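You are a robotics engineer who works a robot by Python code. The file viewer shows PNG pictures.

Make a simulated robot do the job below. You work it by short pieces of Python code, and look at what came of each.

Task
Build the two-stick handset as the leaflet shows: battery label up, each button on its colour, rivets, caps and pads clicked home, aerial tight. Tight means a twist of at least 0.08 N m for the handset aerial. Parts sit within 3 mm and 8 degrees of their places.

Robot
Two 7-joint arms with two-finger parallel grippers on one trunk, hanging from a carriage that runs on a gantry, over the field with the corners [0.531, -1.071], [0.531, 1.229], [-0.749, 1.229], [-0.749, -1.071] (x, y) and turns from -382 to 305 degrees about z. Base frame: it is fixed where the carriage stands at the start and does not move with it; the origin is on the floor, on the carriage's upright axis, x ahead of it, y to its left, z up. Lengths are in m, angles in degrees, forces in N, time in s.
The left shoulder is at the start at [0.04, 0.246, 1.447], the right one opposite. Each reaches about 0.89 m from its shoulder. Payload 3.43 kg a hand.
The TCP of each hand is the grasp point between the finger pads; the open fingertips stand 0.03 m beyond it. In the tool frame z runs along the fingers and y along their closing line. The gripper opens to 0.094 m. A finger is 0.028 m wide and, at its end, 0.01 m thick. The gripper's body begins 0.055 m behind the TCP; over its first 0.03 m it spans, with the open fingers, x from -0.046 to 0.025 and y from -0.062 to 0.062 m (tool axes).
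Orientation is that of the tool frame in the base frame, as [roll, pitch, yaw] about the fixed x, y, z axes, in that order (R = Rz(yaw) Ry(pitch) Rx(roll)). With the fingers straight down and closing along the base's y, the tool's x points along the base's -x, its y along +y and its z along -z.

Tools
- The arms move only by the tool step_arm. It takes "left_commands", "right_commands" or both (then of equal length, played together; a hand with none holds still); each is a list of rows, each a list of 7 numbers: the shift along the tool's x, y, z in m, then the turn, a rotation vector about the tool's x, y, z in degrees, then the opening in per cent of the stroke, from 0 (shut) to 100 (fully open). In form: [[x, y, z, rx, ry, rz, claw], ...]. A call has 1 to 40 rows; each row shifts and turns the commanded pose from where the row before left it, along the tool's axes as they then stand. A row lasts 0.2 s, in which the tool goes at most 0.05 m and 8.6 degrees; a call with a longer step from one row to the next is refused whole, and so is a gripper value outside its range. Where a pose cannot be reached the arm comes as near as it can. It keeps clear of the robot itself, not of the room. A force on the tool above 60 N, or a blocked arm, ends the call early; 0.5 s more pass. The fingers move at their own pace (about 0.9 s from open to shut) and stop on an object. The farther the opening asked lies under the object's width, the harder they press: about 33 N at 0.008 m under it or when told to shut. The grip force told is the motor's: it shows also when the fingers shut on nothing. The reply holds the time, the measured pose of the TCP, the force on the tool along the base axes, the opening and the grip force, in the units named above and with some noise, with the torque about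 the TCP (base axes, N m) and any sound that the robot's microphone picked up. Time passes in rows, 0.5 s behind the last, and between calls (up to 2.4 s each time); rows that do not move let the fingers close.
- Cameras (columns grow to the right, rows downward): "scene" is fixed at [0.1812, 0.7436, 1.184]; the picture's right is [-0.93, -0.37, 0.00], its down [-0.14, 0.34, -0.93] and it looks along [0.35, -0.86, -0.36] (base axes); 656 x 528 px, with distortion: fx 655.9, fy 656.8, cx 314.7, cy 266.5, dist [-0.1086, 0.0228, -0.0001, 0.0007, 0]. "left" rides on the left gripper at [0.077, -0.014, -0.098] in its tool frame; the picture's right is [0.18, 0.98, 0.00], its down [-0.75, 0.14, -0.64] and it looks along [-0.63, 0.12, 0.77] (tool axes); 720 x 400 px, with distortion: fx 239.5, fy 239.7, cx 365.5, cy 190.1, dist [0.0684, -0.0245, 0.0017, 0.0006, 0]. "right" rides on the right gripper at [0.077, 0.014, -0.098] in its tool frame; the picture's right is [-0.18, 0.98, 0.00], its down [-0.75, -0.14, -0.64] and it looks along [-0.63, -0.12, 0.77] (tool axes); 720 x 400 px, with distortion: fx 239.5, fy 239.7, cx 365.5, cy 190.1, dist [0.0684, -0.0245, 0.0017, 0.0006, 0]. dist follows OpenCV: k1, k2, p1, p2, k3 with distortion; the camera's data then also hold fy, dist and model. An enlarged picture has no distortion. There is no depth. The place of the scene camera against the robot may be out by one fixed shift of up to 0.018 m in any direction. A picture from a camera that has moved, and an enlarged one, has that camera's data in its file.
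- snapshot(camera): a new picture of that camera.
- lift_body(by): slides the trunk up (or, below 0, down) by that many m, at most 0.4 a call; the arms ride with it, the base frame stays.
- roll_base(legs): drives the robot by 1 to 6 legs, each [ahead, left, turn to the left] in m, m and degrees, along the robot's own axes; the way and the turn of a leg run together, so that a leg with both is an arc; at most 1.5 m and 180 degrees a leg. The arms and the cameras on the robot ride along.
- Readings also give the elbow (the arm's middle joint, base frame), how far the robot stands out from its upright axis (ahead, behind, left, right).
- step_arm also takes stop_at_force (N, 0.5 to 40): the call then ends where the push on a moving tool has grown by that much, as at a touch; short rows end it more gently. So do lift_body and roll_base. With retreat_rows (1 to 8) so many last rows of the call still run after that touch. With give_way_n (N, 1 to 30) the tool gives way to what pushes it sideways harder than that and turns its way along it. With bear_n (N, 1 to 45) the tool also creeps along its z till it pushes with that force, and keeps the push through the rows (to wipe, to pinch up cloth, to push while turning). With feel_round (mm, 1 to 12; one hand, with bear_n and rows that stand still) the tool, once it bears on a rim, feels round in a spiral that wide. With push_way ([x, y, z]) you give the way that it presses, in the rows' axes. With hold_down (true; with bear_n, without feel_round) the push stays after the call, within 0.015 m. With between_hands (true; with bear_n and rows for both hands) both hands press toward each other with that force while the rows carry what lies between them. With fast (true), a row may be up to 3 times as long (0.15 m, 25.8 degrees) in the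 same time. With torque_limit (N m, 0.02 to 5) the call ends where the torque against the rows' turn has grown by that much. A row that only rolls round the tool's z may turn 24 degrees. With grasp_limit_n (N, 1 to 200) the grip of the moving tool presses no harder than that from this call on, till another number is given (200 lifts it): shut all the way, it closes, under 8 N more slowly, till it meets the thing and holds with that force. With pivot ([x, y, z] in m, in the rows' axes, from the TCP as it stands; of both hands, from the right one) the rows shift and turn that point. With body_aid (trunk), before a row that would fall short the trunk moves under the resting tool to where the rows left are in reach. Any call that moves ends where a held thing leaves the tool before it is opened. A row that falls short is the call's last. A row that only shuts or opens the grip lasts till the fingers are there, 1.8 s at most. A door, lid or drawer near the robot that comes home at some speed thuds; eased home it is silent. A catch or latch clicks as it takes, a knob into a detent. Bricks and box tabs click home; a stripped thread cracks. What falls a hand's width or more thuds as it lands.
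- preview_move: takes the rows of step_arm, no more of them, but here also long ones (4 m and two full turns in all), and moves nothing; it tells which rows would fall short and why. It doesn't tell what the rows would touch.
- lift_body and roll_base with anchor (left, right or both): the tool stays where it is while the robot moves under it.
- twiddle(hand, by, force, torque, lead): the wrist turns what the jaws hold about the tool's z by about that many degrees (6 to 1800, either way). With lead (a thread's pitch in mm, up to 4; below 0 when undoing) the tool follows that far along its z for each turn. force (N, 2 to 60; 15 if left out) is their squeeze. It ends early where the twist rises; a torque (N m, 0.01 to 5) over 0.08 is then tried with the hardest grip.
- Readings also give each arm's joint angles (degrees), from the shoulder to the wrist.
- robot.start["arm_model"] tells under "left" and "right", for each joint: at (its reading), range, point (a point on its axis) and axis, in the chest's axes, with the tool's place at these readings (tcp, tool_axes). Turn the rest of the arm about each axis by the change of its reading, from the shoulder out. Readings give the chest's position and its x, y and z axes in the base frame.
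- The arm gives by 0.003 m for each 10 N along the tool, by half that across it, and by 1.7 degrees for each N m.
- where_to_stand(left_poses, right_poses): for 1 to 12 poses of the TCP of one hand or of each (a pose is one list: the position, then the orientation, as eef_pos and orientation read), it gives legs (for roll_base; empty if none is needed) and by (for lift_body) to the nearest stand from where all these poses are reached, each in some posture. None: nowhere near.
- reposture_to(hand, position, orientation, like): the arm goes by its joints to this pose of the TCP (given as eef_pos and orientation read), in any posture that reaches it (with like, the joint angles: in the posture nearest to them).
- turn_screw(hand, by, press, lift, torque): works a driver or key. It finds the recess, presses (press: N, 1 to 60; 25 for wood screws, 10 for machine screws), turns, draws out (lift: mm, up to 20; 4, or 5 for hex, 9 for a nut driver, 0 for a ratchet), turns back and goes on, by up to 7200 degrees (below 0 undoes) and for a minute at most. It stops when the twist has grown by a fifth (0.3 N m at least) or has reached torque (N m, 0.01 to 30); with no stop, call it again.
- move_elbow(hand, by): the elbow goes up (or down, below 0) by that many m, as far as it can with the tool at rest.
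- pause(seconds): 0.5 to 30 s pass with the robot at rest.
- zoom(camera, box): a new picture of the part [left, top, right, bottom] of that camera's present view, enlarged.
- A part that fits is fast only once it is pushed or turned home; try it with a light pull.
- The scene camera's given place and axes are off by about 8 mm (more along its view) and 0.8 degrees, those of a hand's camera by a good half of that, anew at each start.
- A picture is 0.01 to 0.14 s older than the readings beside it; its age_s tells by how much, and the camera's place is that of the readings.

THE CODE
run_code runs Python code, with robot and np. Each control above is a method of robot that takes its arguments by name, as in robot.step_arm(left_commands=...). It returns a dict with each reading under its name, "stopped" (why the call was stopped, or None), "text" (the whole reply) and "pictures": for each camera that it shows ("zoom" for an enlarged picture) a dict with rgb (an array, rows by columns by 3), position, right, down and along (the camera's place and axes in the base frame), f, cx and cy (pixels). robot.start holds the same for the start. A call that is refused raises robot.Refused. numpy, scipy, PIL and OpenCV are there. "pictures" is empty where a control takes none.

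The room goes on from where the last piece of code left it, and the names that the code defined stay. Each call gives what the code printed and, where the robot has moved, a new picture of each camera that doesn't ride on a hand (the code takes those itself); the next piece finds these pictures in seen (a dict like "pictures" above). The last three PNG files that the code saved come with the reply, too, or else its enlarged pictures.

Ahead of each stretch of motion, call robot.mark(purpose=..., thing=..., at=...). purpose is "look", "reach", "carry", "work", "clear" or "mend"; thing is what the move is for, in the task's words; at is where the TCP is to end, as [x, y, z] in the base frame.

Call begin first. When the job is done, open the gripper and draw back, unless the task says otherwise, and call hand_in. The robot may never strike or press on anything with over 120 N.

Request:
begin()

```text
The code runs in /workdir/runs/start0.
t: 0.0
left_eef_pos: [0.3919, -0.0334, 1.0577]
left_orientation: [179.9, 0.1, 180.0]
left_contact_force: [-0.5, -0.1, -0.2]
left_moment: [0.01, 0.0, -0.01]
left_opening: 0.094
left_gripper_force: 0.0
left_joint angles: [10.2, -8.4, -37.5, 101.7, -0.8, -114.9, 39.0]
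left_elbow: [0.1223, 0.1774, 1.1237]
right_eef_pos: [0.3021, -0.4264, 1.0988]
right_orientation: [-180.0, 0.0, -180.0]
right_contact_force: [0.5, 0.5, 0.1]
right_moment: [0.0, 0.0, -0.02]
right_opening: 0.0941
right_gripper_force: 0.0
right_joint angles: [-3.5, 84.1, -9.2, 125.8, -83.2, -12.3, 125.3]
right_elbow: [0.0684, -0.5815, 1.4048]
trunk travel left (down, up): [-0.6, 0.181]
robot x, y, heading: [-0.0004, 0.001, 0.1]
stands out: [0.445, 0.094, 0.311, 0.657]
chest position: [-0.0, 0.0004, 1.4459]
chest axes: [[1.0, 0.0, 0.0], [0.0, 1.0, 0.0], [0.0, 0.0, 1.0]]
at 0 s; pictures: scene
```

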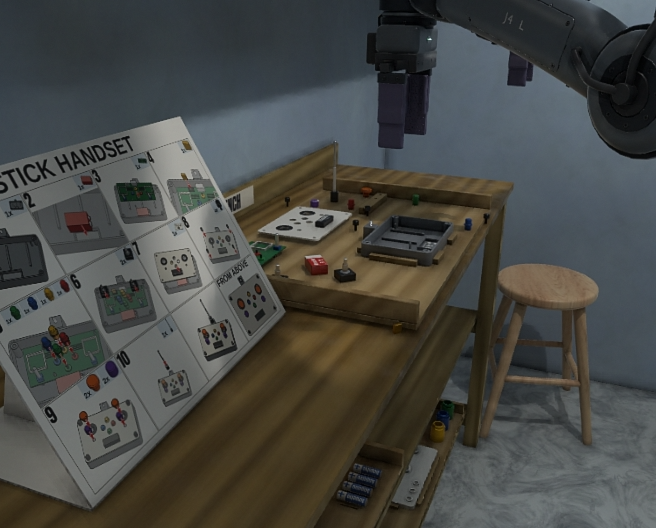

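```python
from PIL import Image
import cv2, os
print(robot.start.keys())
print(robot.start['arm_model'])
def save(p,name):
    Image.fromarray(p['rgb']).save(name)
S={}
for c in ['scene','left','right']:
    r=robot.snapshot(camera=c)
    p=r['pictures'][c]; S[c]=p
    print(c,{k:v for k,v in p.items() if k!='rgb'}, p['rgb'].shape)
    save(p,c+'.png')
```

```text
dict_keys(['stopped', 'text', 't', 'left_eef_pos', 'left_orientation', 'left_contact_force', 'left_moment', 'left_opening', 'left_gripper_force', 'left_joint angles', 'left_elbow', 'right_eef_pos', 'right_orientation', 'right_contact_force', 'right_moment', 'right_opening', 'right_gripper_force', 'right_joint angles', 'right_elbow', 'trunk travel left (down, up)', 'robot x, y, heading', 'stands out', 'chest position', 'chest axes', 'pictures', 'arm_model'])
{'left': {'at': [10.24, -8.39, -37.54, 101.71, -0.75, -114.91, 39.02], 'range': [[-66.0, 170.0], [-23.0, 147.0], [-147.0, 147.0], [2.0, 144.0], [-84.0, 84.0], [-115.0, 115.0], [-172.0, 172.0]], 'point': [[0.04, 0.1732, 0.0], [0.04, 0.2462, 0.0], [0.0579, 0.2313, -0.0989], [0.1235, 0.1779, -0.3227], [0.3355, 0.0109, -0.2318], [0.3906, -0.0337, -0.1989], [0.3906, -0.0337, -0.2539]], 'axis': [[0.0, -1.0, 0.0], [0.9841, 0.0, 0.1777], [-0.1758, 0.1459, 0.9735], [-0.6202, -0.7844, 0.0056], [-0.3273, 0.2652, 0.9069], [-0.6295, -0.777, 0.0], [0.0, 0.0, 1.0]], 'slides': [False, False, False, False, False, False, False], 'tcp': [0.3906, -0.0337, -0.3889], 'tool_axes': [[-1.0, 0.0, 0.0], [0.0, 1.0, 0.0], [0.0, 0.0, -1.0]]}, 'right': {'at': [-3.45, 84.08, -9.25, 125.77, -83.15, -12.27, 125.31], 'range': [[-66.0, 170.0], [-23.0, 147.0], [-147.0, 147.0], [2.0, 144.0], [-84.0, 84.0], [-115.0, 115.0], [-172.0, 172.0]], 'point': [[0.04, -0.1732, 0.0], [0.04, -0.2462, 0.0],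 [0.0394, -0.3473, -0.0104], [0.0684, -0.5827, -0.0417], [0.3112, -0.4392, -0.0816], [0.3015, -0.4258, -0.158], [0.3015, -0.4259, -0.213]], 'axis': [[0.0, -1.0, 0.0], [-0.9982, 0.0, 0.0602], [-0.0062, -0.9947, -0.103], [0.2195, -0.1018, 0.9703], [0.5652, -0.7974, -0.2116], [0.8157, 0.5784, -0.001], [-0.0003, -0.0013, -1.0]], 'slides': [False, False, False, False, False, False, False], 'tcp': [0.3015, -0.426, -0.348], 'tool_axes': [[-1.0, -0.0005, 0.0003], [-0.0005, 1.0, -0.0013], [-0.0003, -0.0013, -1.0]]}}
scene {'position': array([0.1812, 0.7436, 1.184 ]), 'right': array([-0.9282, -0.3721,  0.    ]), 'down': array([-0.1356,  0.3384, -0.9312]), 'along': array([ 0.3465, -0.8643, -0.3645]), 'f': 655.9, 'cx': 314.7, 'cy': 266.5, 'fy': 656.8, 'dist': array([-1.086e-01,  2.280e-02, -1.000e-04,  7.000e-04,  0.000e+00]), 'model': 'radial', 'age_s': 0.028} (528, 656, 3)
left {'position': array([ 0.3138, -0.0489,  1.1566]), 'right': array([-1.836e-01,  9.830e-01,  3.000e-04]), 'down': array([0.7538, 0.1406, 0.6419]), 'along': array([ 0.6309,  0.1181, -0.7668]), 'f': 239.5, 'cx': 365.5, 'cy': 190.1, 'fy': 239.7, 'dist': array([ 0.0684, -0.0245,  0.0017,  0.0006,  0.    ]), 'model': 'radial', 'age_s': 0.022} (400, 720, 3)
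right {'position': array([ 0.2238, -0.4126,  1.1985]), 'right': array([ 0.184 ,  0.9829, -0.0025]), 'down': array([ 0.7535, -0.1395,  0.6424]), 'along': array([ 0.6311, -0.12  , -0.7664]), 'f': 239.5, 'cx': 365.5, 'cy': 190.1, 'fy': 239.7, 'dist': array([ 0.0684, -0.0245,  0.0017,  0.0006,  0.    ]), 'model': 'radial', 'age_s': 0.042} (400, 720, 3)
at 0 s; pictures: scene.png, left.png, right.png
```

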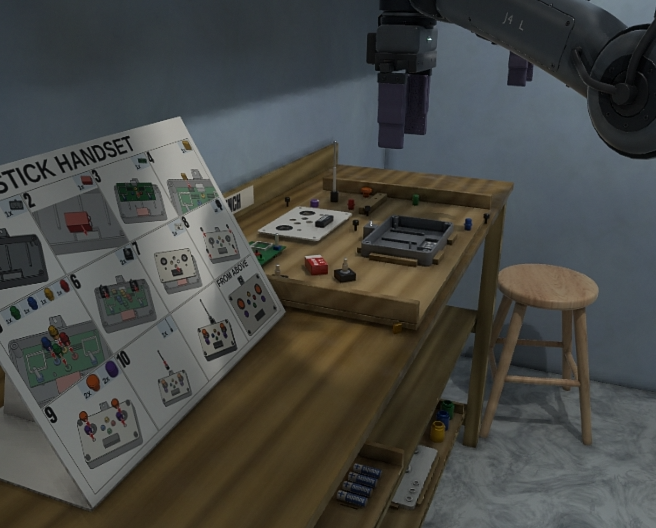

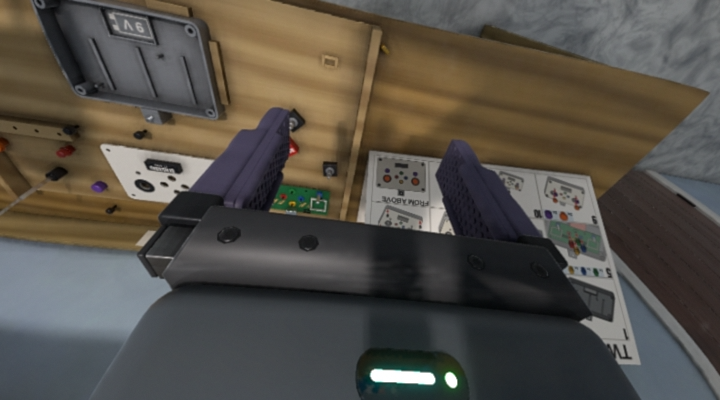

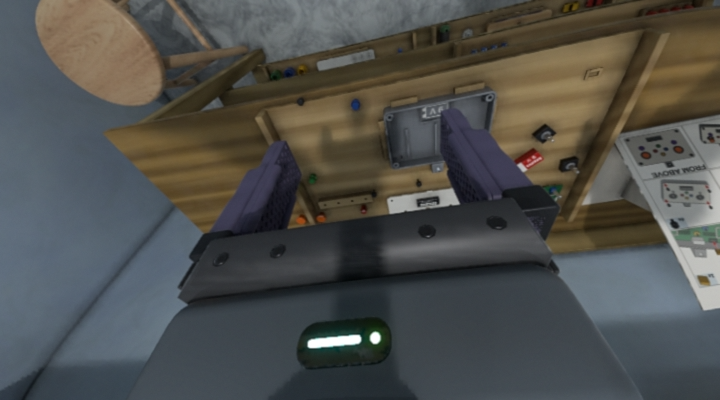

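```python
def zoom(cam,box,name=None):
    r=robot.zoom(camera=cam,box=[int(b) for b in box])
    p=r['pictures']['zoom']
    if name: save(p,name)
    return p
p=zoom('scene',[0,110,300,510],'z1.png'); print(p['rgb'].shape,{k:v for k,v in p.items() if k!='rgb'})
p=zoom('scene',[0,160,130,300],'z2.png')
p=zoom('scene',[100,130,240,270],'z3.png')
```

```text
(527, 656, 3) {'position': array([0.1812, 0.7436, 1.184 ]), 'right': array([-0.9282, -0.3721,  0.    ]), 'down': array([-0.1356,  0.3384, -0.9312]), 'along': array([ 0.3465, -0.8643, -0.3645]), 'f': 833.7, 'cx': 456.6, 'cy': 205.1, 'age_s': 0.028}
at 0 s; pictures: z1.png, z2.png, z3.png
```

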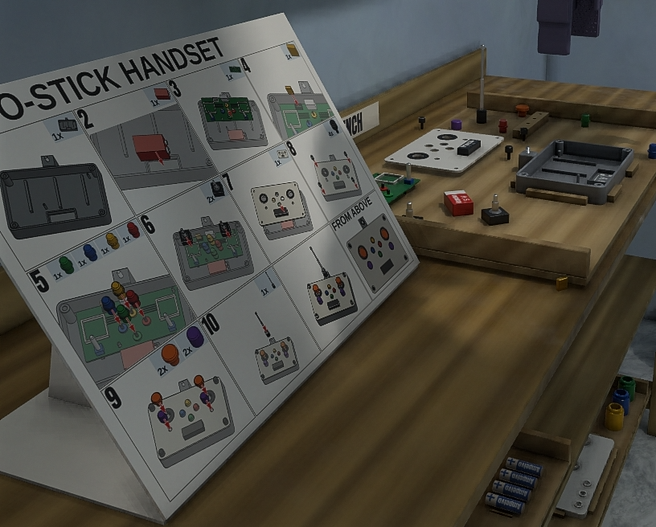

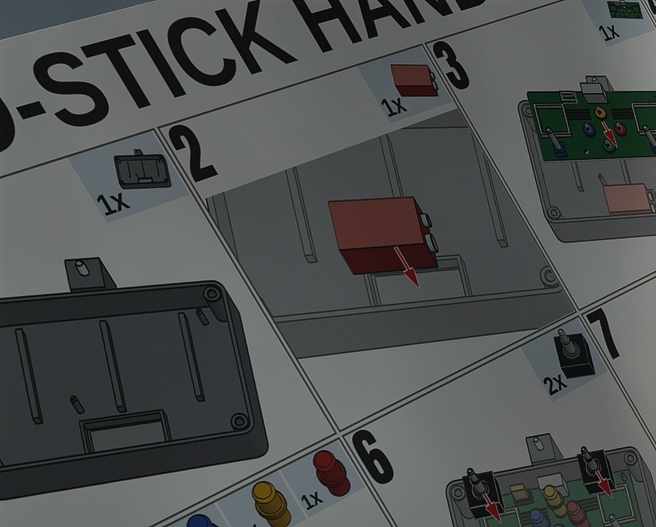

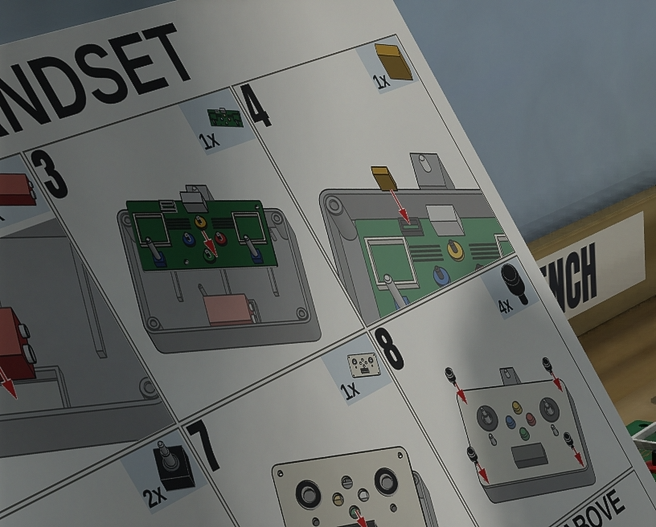

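```python
def zs(cam,box,name,scale=1.5,gain=1.0):
    p=zoom(cam,box)
    im=cv2.resize(p['rgb'],None,fx=scale,fy=scale,interpolation=cv2.INTER_CUBIC)
    im=np.clip(255*(im/255.)**(1/gain),0,255).astype(np.uint8)
    Image.fromarray(im).save(name)
    return p
zs('scene',[0,285,120,400],'z1.png',gain=1.4)
zs('scene',[75,245,180,340],'z2.png',gain=1.4)
zs('scene',[105,145,225,230],'z3.png',gain=1.4)
```

```text
at 0 s; pictures: z1.png, z2.png, z3.png
```

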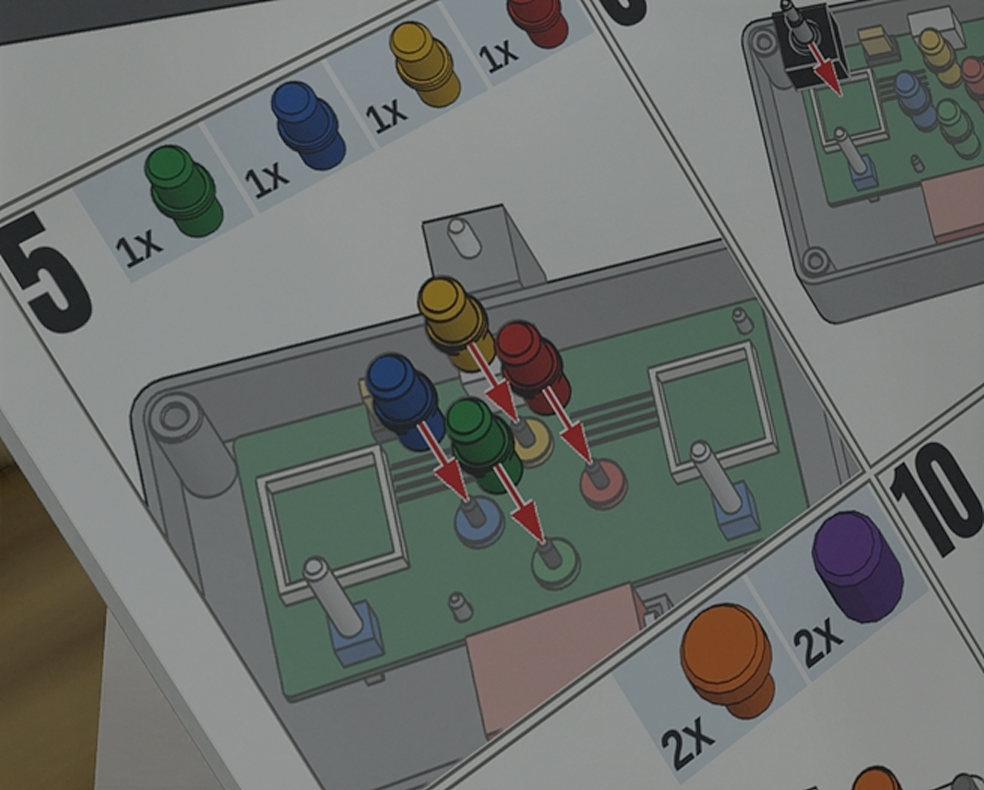

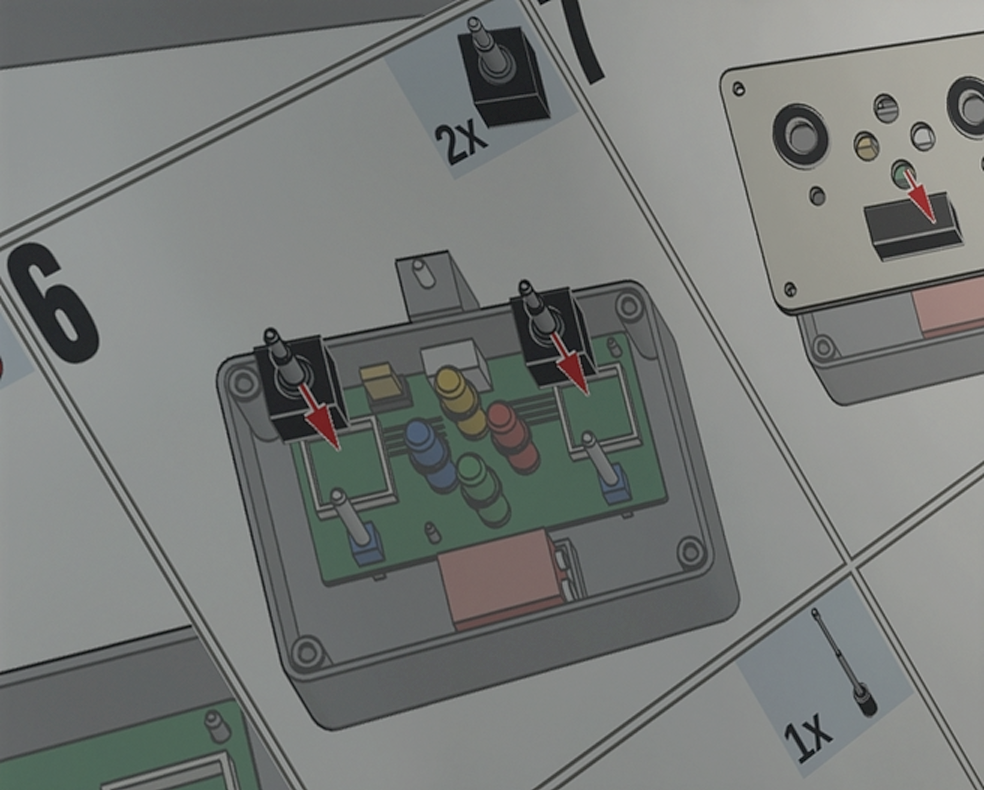

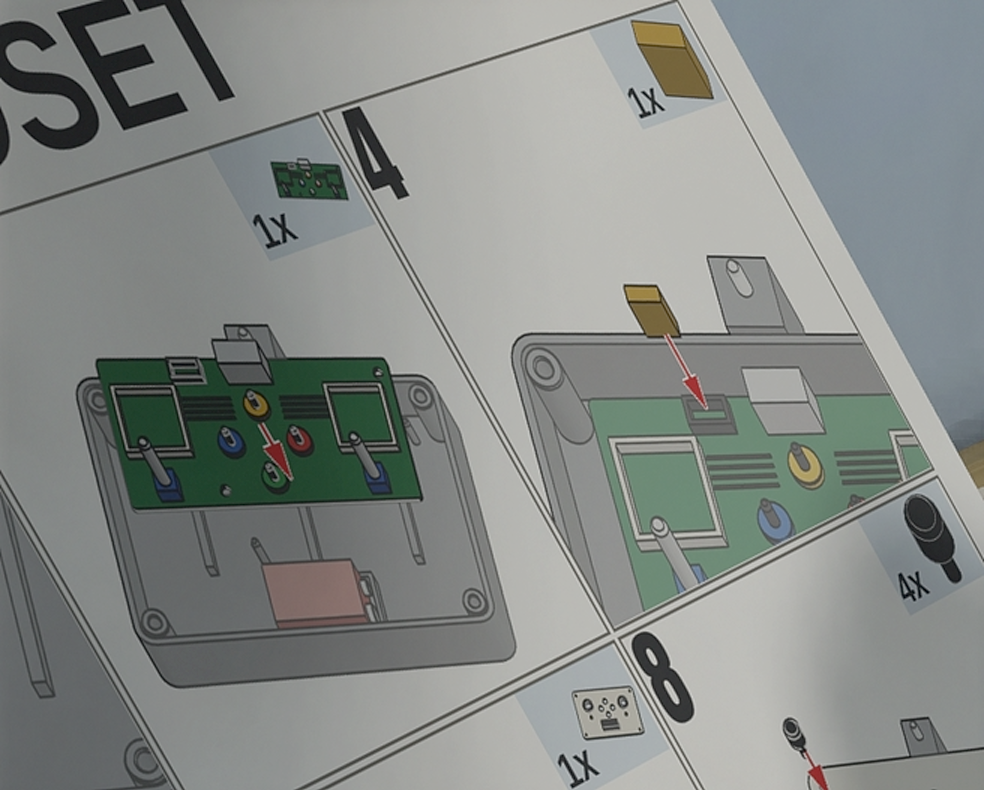

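```python
zs('scene',[145,200,255,300],'z1.png',gain=1.4)
zs('scene',[55,355,205,480],'z2.png',gain=1.4)
zs('scene',[180,265,290,365],'z3.png',gain=1.4)
```

```text
at 0 s; pictures: z1.png, z2.png, z3.png
```

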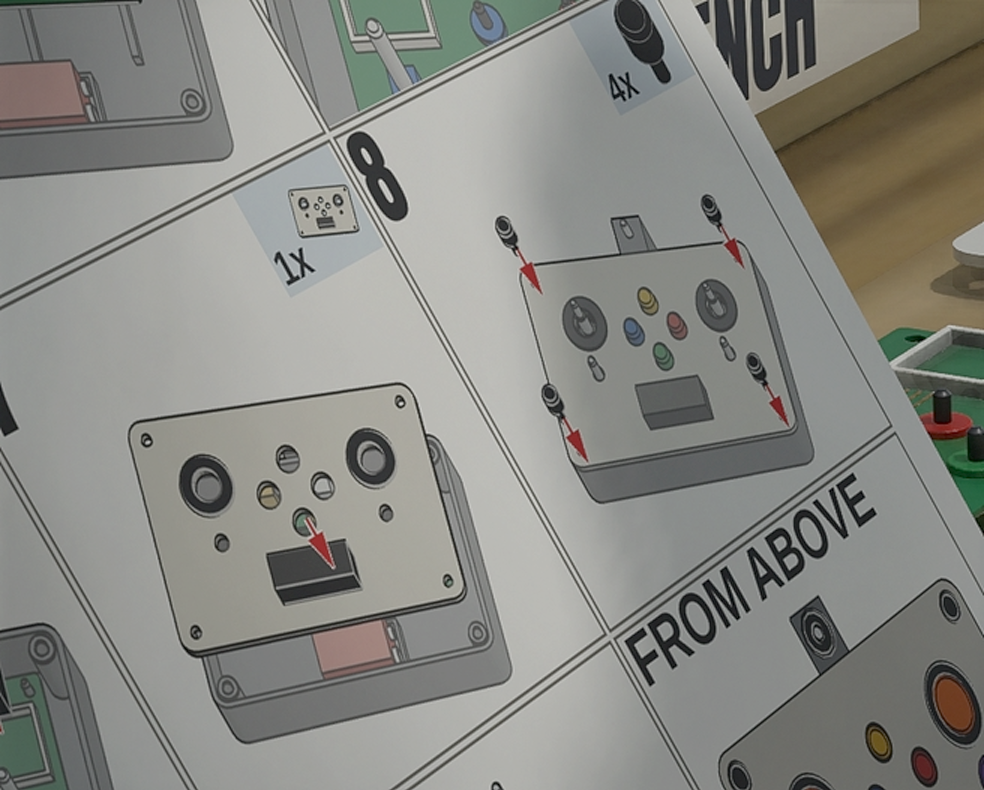

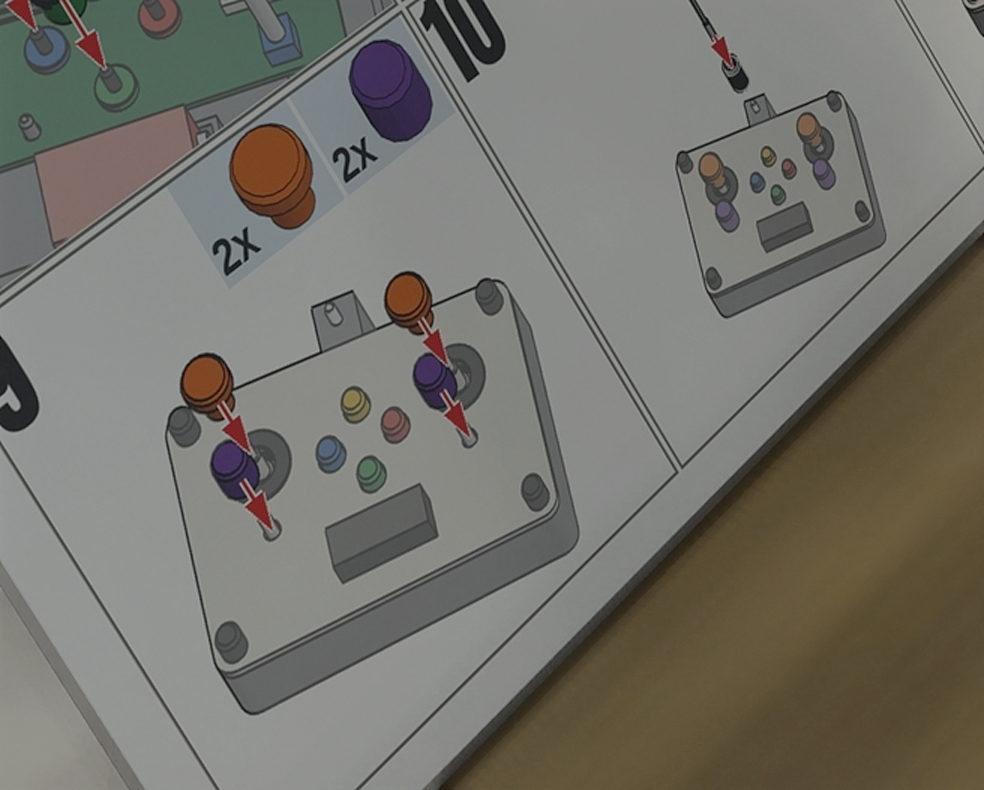

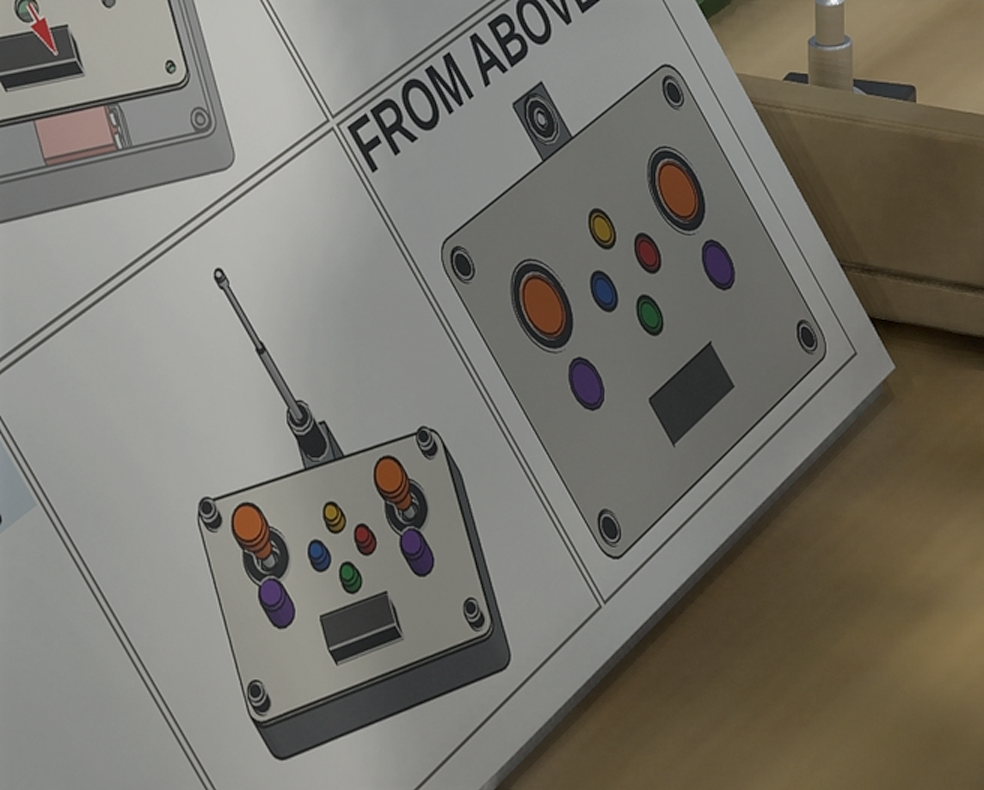

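```python
zs('scene',[240,205,365,300],'z1.png',gain=1.4)
zs('scene',[265,130,425,250],'z2.png',gain=1.4)
zs('scene',[345,180,505,290],'z3.png',gain=1.4)
```

```text
at 0 s; pictures: z1.png, z2.png, z3.png
```

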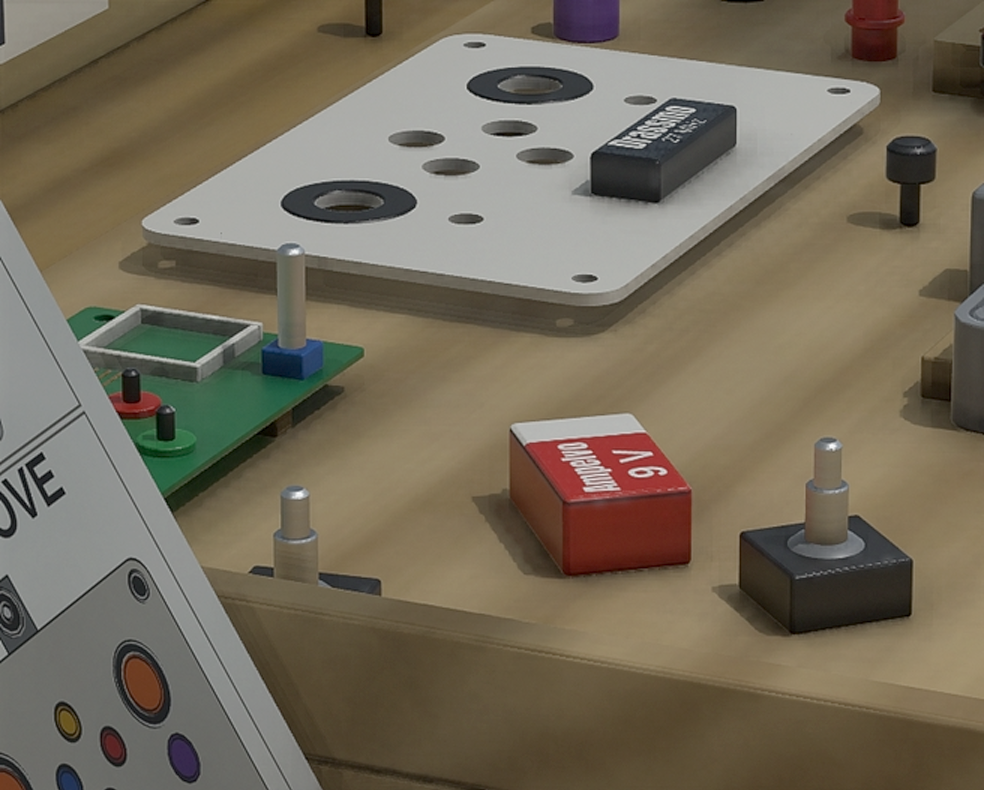

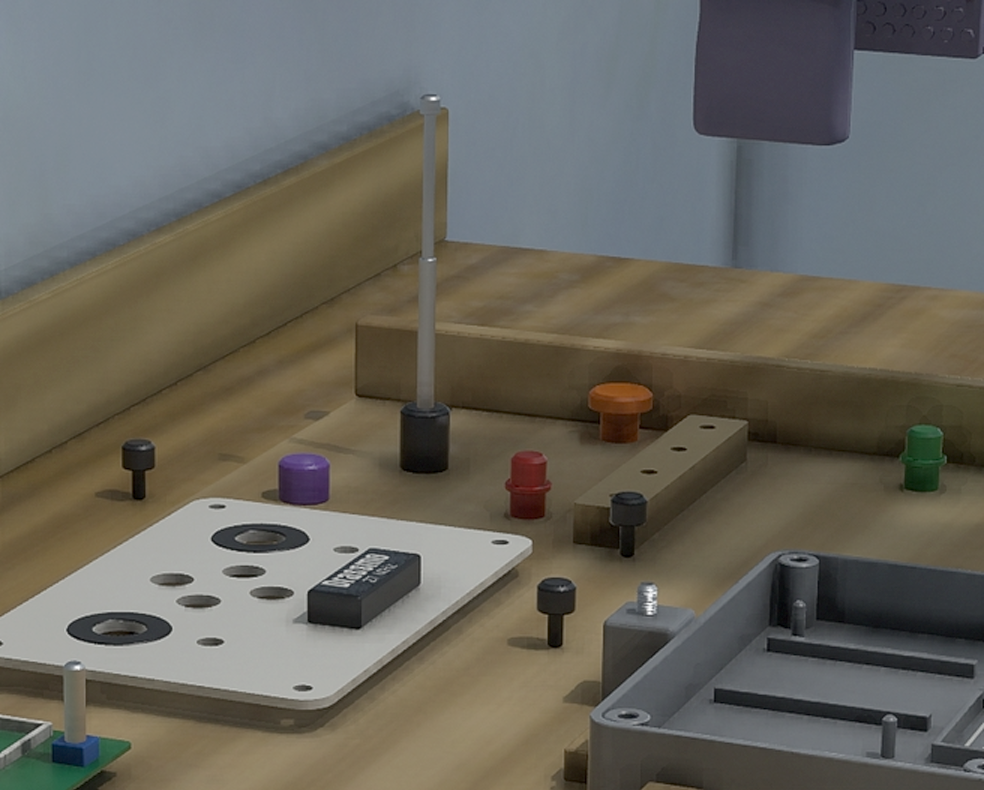

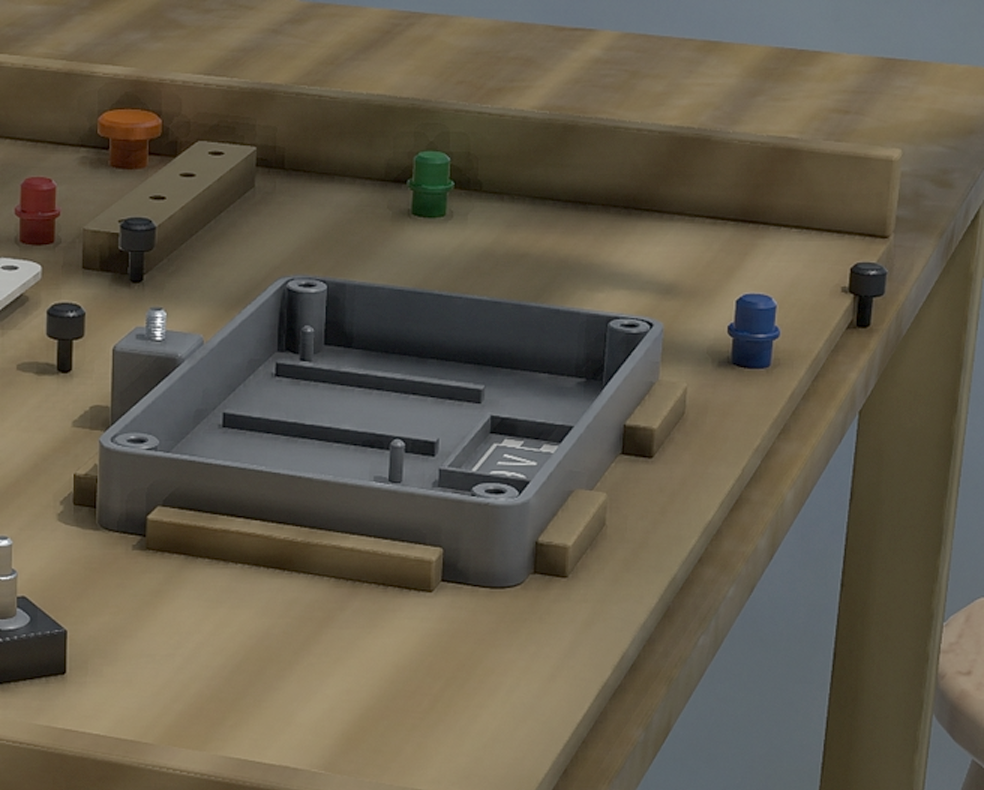

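```python
zs('left',[0,0,260,145],'z1.png',gain=1.2)
zs('left',[0,100,260,245],'z2.png',gain=1.2)
zs('left',[220,20,440,230],'z3.png',gain=1.2)
```

```text
at 0 s; pictures: z1.png, z2.png, z3.png
```

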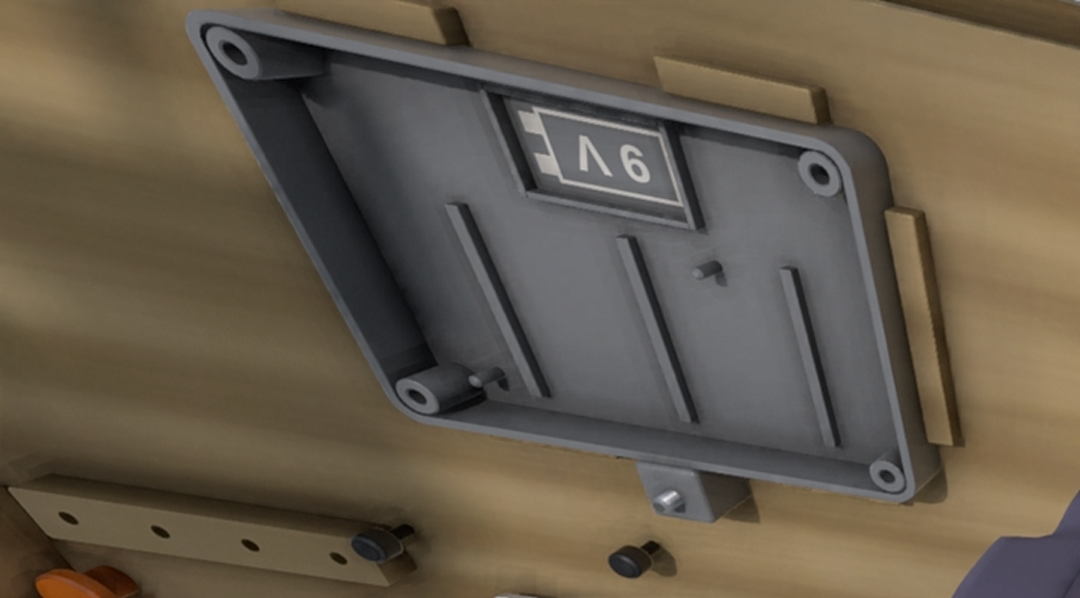

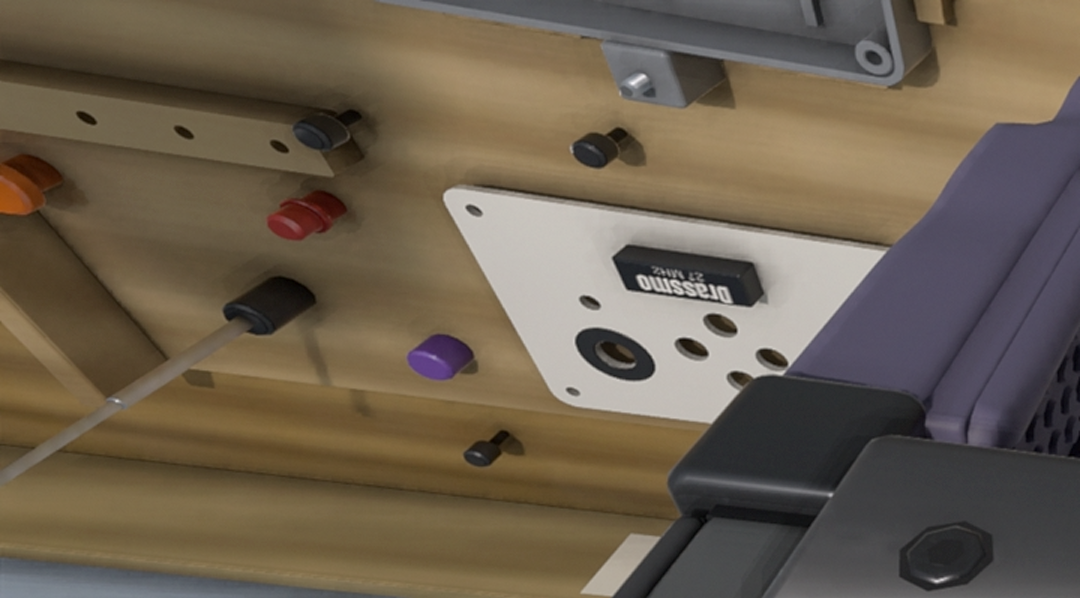

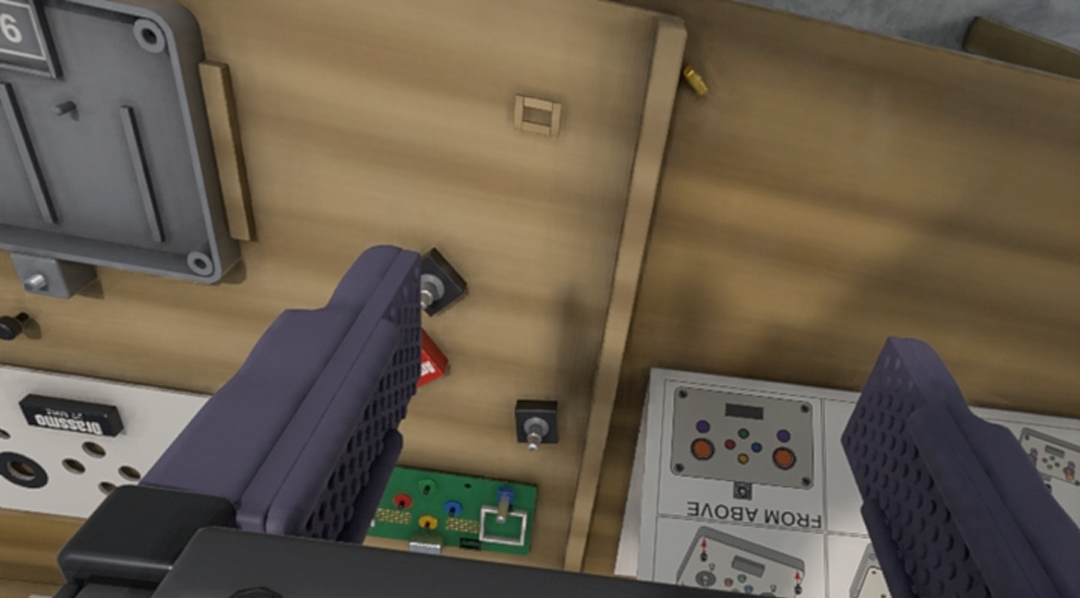

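```python
zs('right',[240,80,460,230],'z1.png',gain=1.2)
zs('right',[480,40,700,230],'z2.png',gain=1.2)
zs('right',[240,0,720,100],'z3.png',gain=1.2)
```

```text
at 0 s; pictures: z1.png, z2.png, z3.png
```

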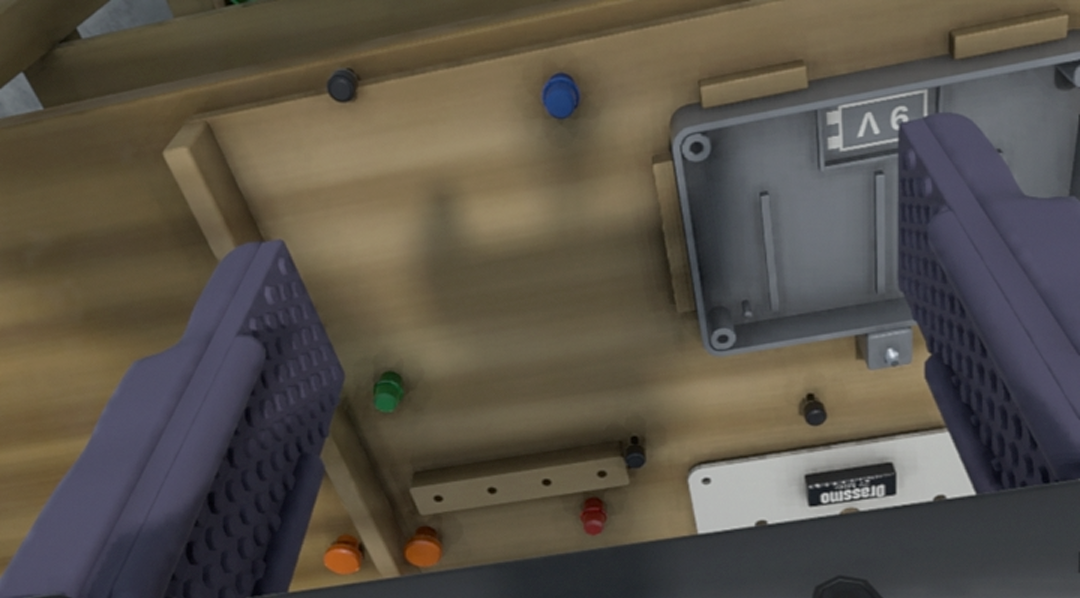

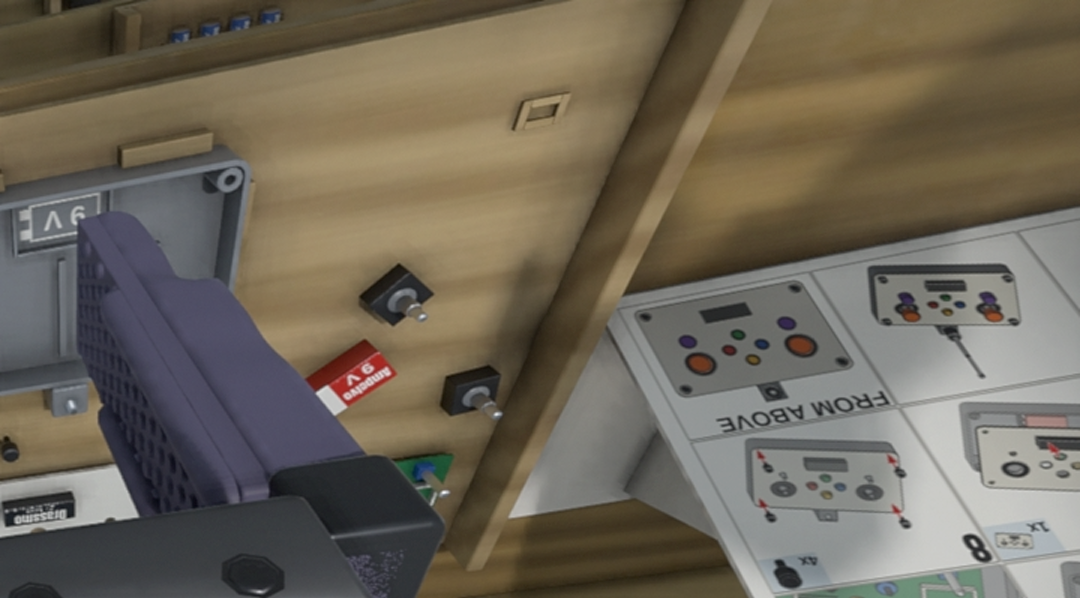

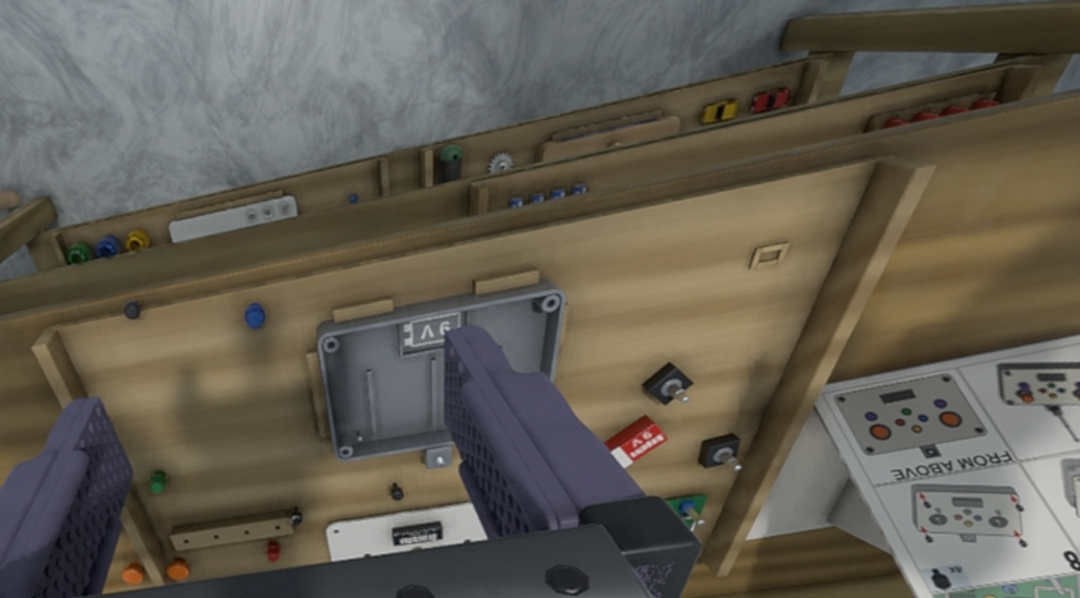

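```python
import pickle
PIC={}
def zk(key,cam,box,name=None,scale=1.5,gain=1.2):
    r=robot.zoom(camera=cam,box=[int(b) for b in box])
    p=r['pictures']['zoom']; p['cam']=cam; p['reply']={k:v for k,v in r.items() if k!='pictures'}
    PIC[key]=p
    if name: show(p,name,scale,gain)
    return p
def show(p,name,scale=1.5,gain=1.2):
    im=cv2.resize(p['rgb'],None,fx=scale,fy=scale,interpolation=cv2.INTER_CUBIC)
    im=np.clip(255*(im/255.)**(1/gain),0,255).astype(np.uint8)
    Image.fromarray(im).save(name)
p=zk('s_cr','scene',[340,280,450,368],'z1.png',gain=1.4)
print(p['reply'])
zk('l_cr','left',[320,20,440,87],'z2.png')
zk('r_far','right',[100,90,320,240],'z3.png')
```

```text
{'stopped': None, 'text': '5.91 times; it has an f, cx and cy of its own', '5.91 times; it has an f, cx and cy of its own': ''}
at 0 s; pictures: z1.png, z2.png, z3.png
```

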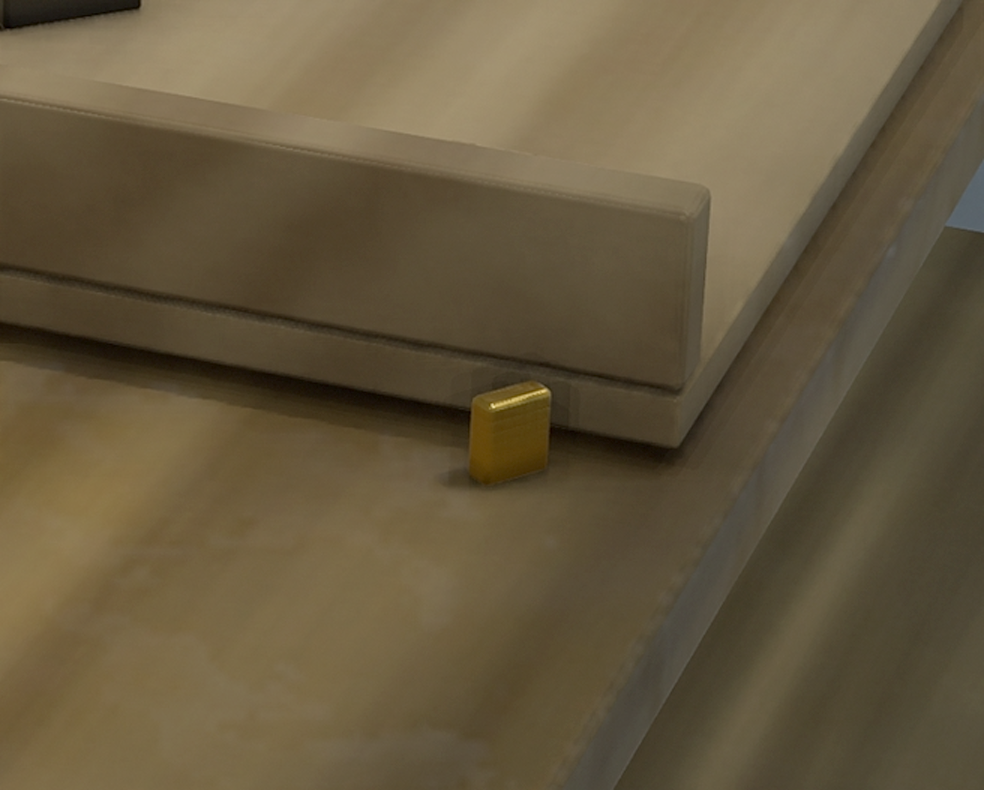

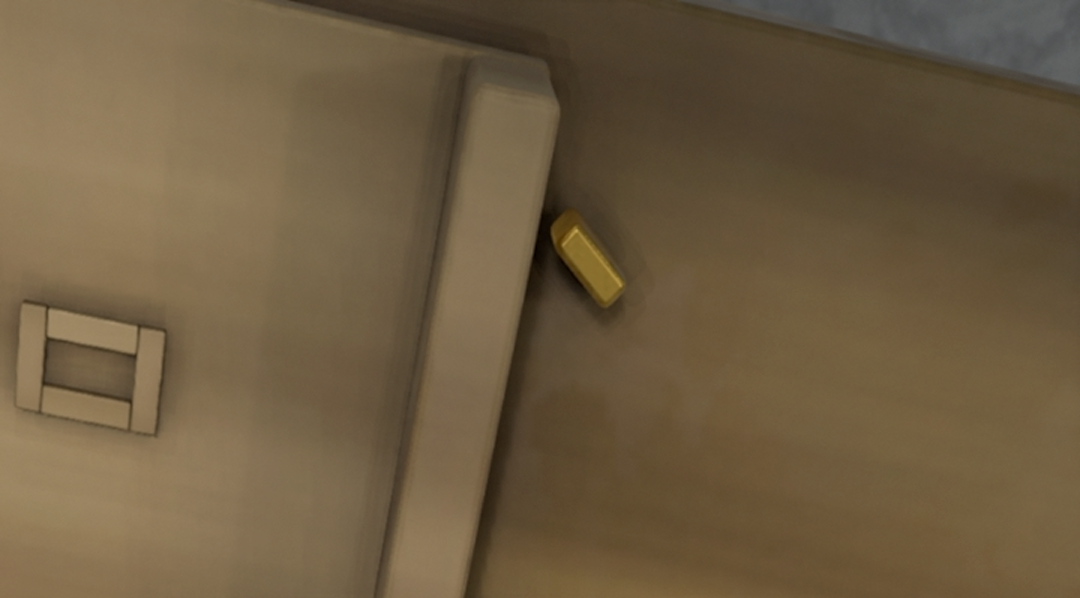

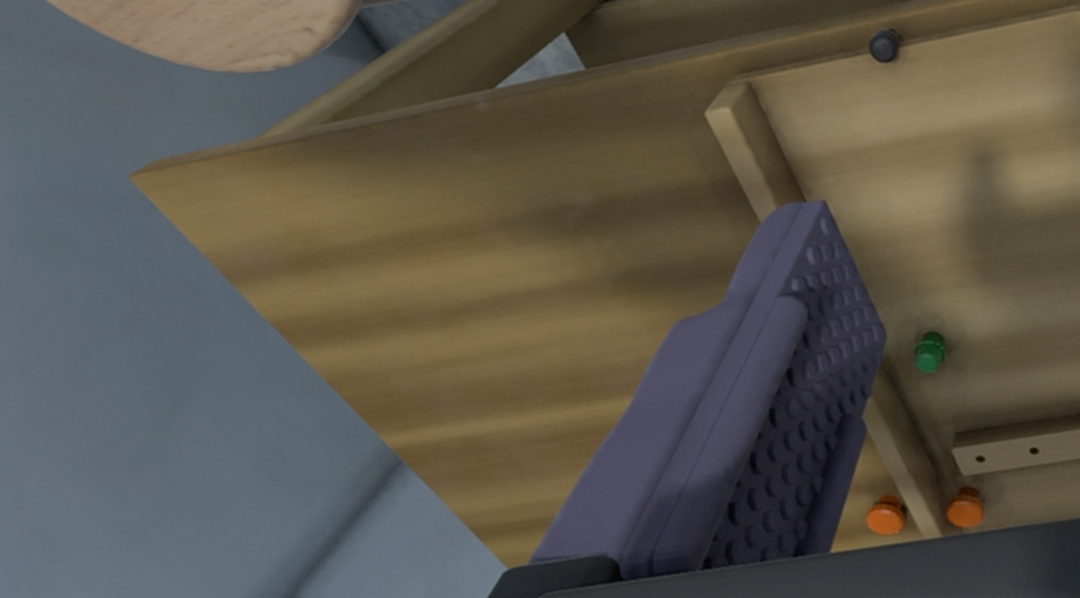

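```python
import time
from scipy.spatial.transform import Rotation as Rot
from scipy.optimize import least_squares
CAMI={'scene':(655.9,656.8,314.7,266.5,[-0.1086,0.0228,-0.0001,0.0007,0],656,528),
      'left':(239.5,239.7,365.5,190.1,[0.0684,-0.0245,0.0017,0.0006,0],720,400),
      'right':(239.5,239.7,365.5,190.1,[0.0684,-0.0245,0.0017,0.0006,0],720,400)}
def undist(cam,pts):
    fx,fy,cx,cy,d,W,H=CAMI[cam]
    return cv2.undistortPoints(np.array(pts,float).reshape(-1,1,2),np.array([[fx,0,cx],[0,fy,cy],[0,0,1]]),np.array(d)).reshape(-1,2)
def mosaic(key,cam,box,z=5.0):
    fx,fy,cx,cy,d,W,H=CAMI[cam]
    l,t,r,b=box
    n=undist(cam,[[l,t],[r,t],[l,b],[r,b],[(l+r)/2,t],[(l+r)/2,b],[l,(t+b)/2],[r,(t+b)/2]])
    F=fx*z
    x0,y0=n.min(0); x1,y1=n.max(0)
    Wm,Hm=int((x1-x0)*F),int((y1-y0)*F)
    out=np.zeros((Hm,Wm,3),np.uint8); CX,CY=-x0*F,-y0*F
    tw,th=W/z,H/z
    nx=max(1,int(np.ceil((r-l)/(tw*0.85)))); ny=max(1,int(np.ceil((b-t)/(th*0.85))))
    xs=np.linspace(l,max(l,r-tw),nx) if nx>1 else [(l+r-tw)/2]; ys=np.linspace(t,max(t,b-th),ny) if ny>1 else [(t+b-th)/2]
    poses=[]
    for y in ys:
        for x in xs:
            x=min(max(x,0),W-tw); y=min(max(y,0),H-th)
            p=zoom(cam,[x,y,x+tw,y+th])
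            s=F/p['f']
            M=np.array([[s,0,CX-s*p['cx']],[0,s,CY-s*p['cy']]])
            w=cv2.warpAffine(p['rgb'],M,(Wm,Hm),flags=cv2.INTER_CUBIC)
            m=cv2.warpAffine(np.ones(p['rgb'].shape[:2],np.uint8),M,(Wm,Hm),flags=cv2.INTER_NEAREST)
            m=cv2.erode(m,np.ones((5,5),np.uint8))>0
            out[m]=w[m]
            poses.append(np.r_[p['position'],p['right'],p['down'],p['along']])
    poses=np.array(poses); mp=poses.mean(0)
    q={'rgb':out,'position':mp[:3],'right':mp[3:6],'down':mp[6:9],'along':mp[9:],'f':F,'cx':CX,'cy':CY,'cam':cam}
    PIC[key]=q
    print(key,out.shape,len(poses),'pose sd',poses.std(0).max())
    return q
t0=time.time()
mosaic('S0','scene',[225,125,525,350],6); print(time.time()-t0)
mosaic('L0','left',[0,0,420,240],5); print(time.time()-t0)
mosaic('R0','right',[240,40,680,230],5); print(time.time()-t0)
for k in ['S0','L0','R0']: show(PIC[k],k+'.png',1,1.3)
```

```text
S0 (1367, 1823, 3) 16 pose sd 3.3306690738754696e-16
14.397562265396118
L0 (1238, 2166, 3) 16 pose sd 4.440892098500626e-16
25.805119276046753
R0 (927, 2128, 3) 12 pose sd 2.220446049250313e-16
34.52308225631714
at 0 s; pictures: S0.png
```

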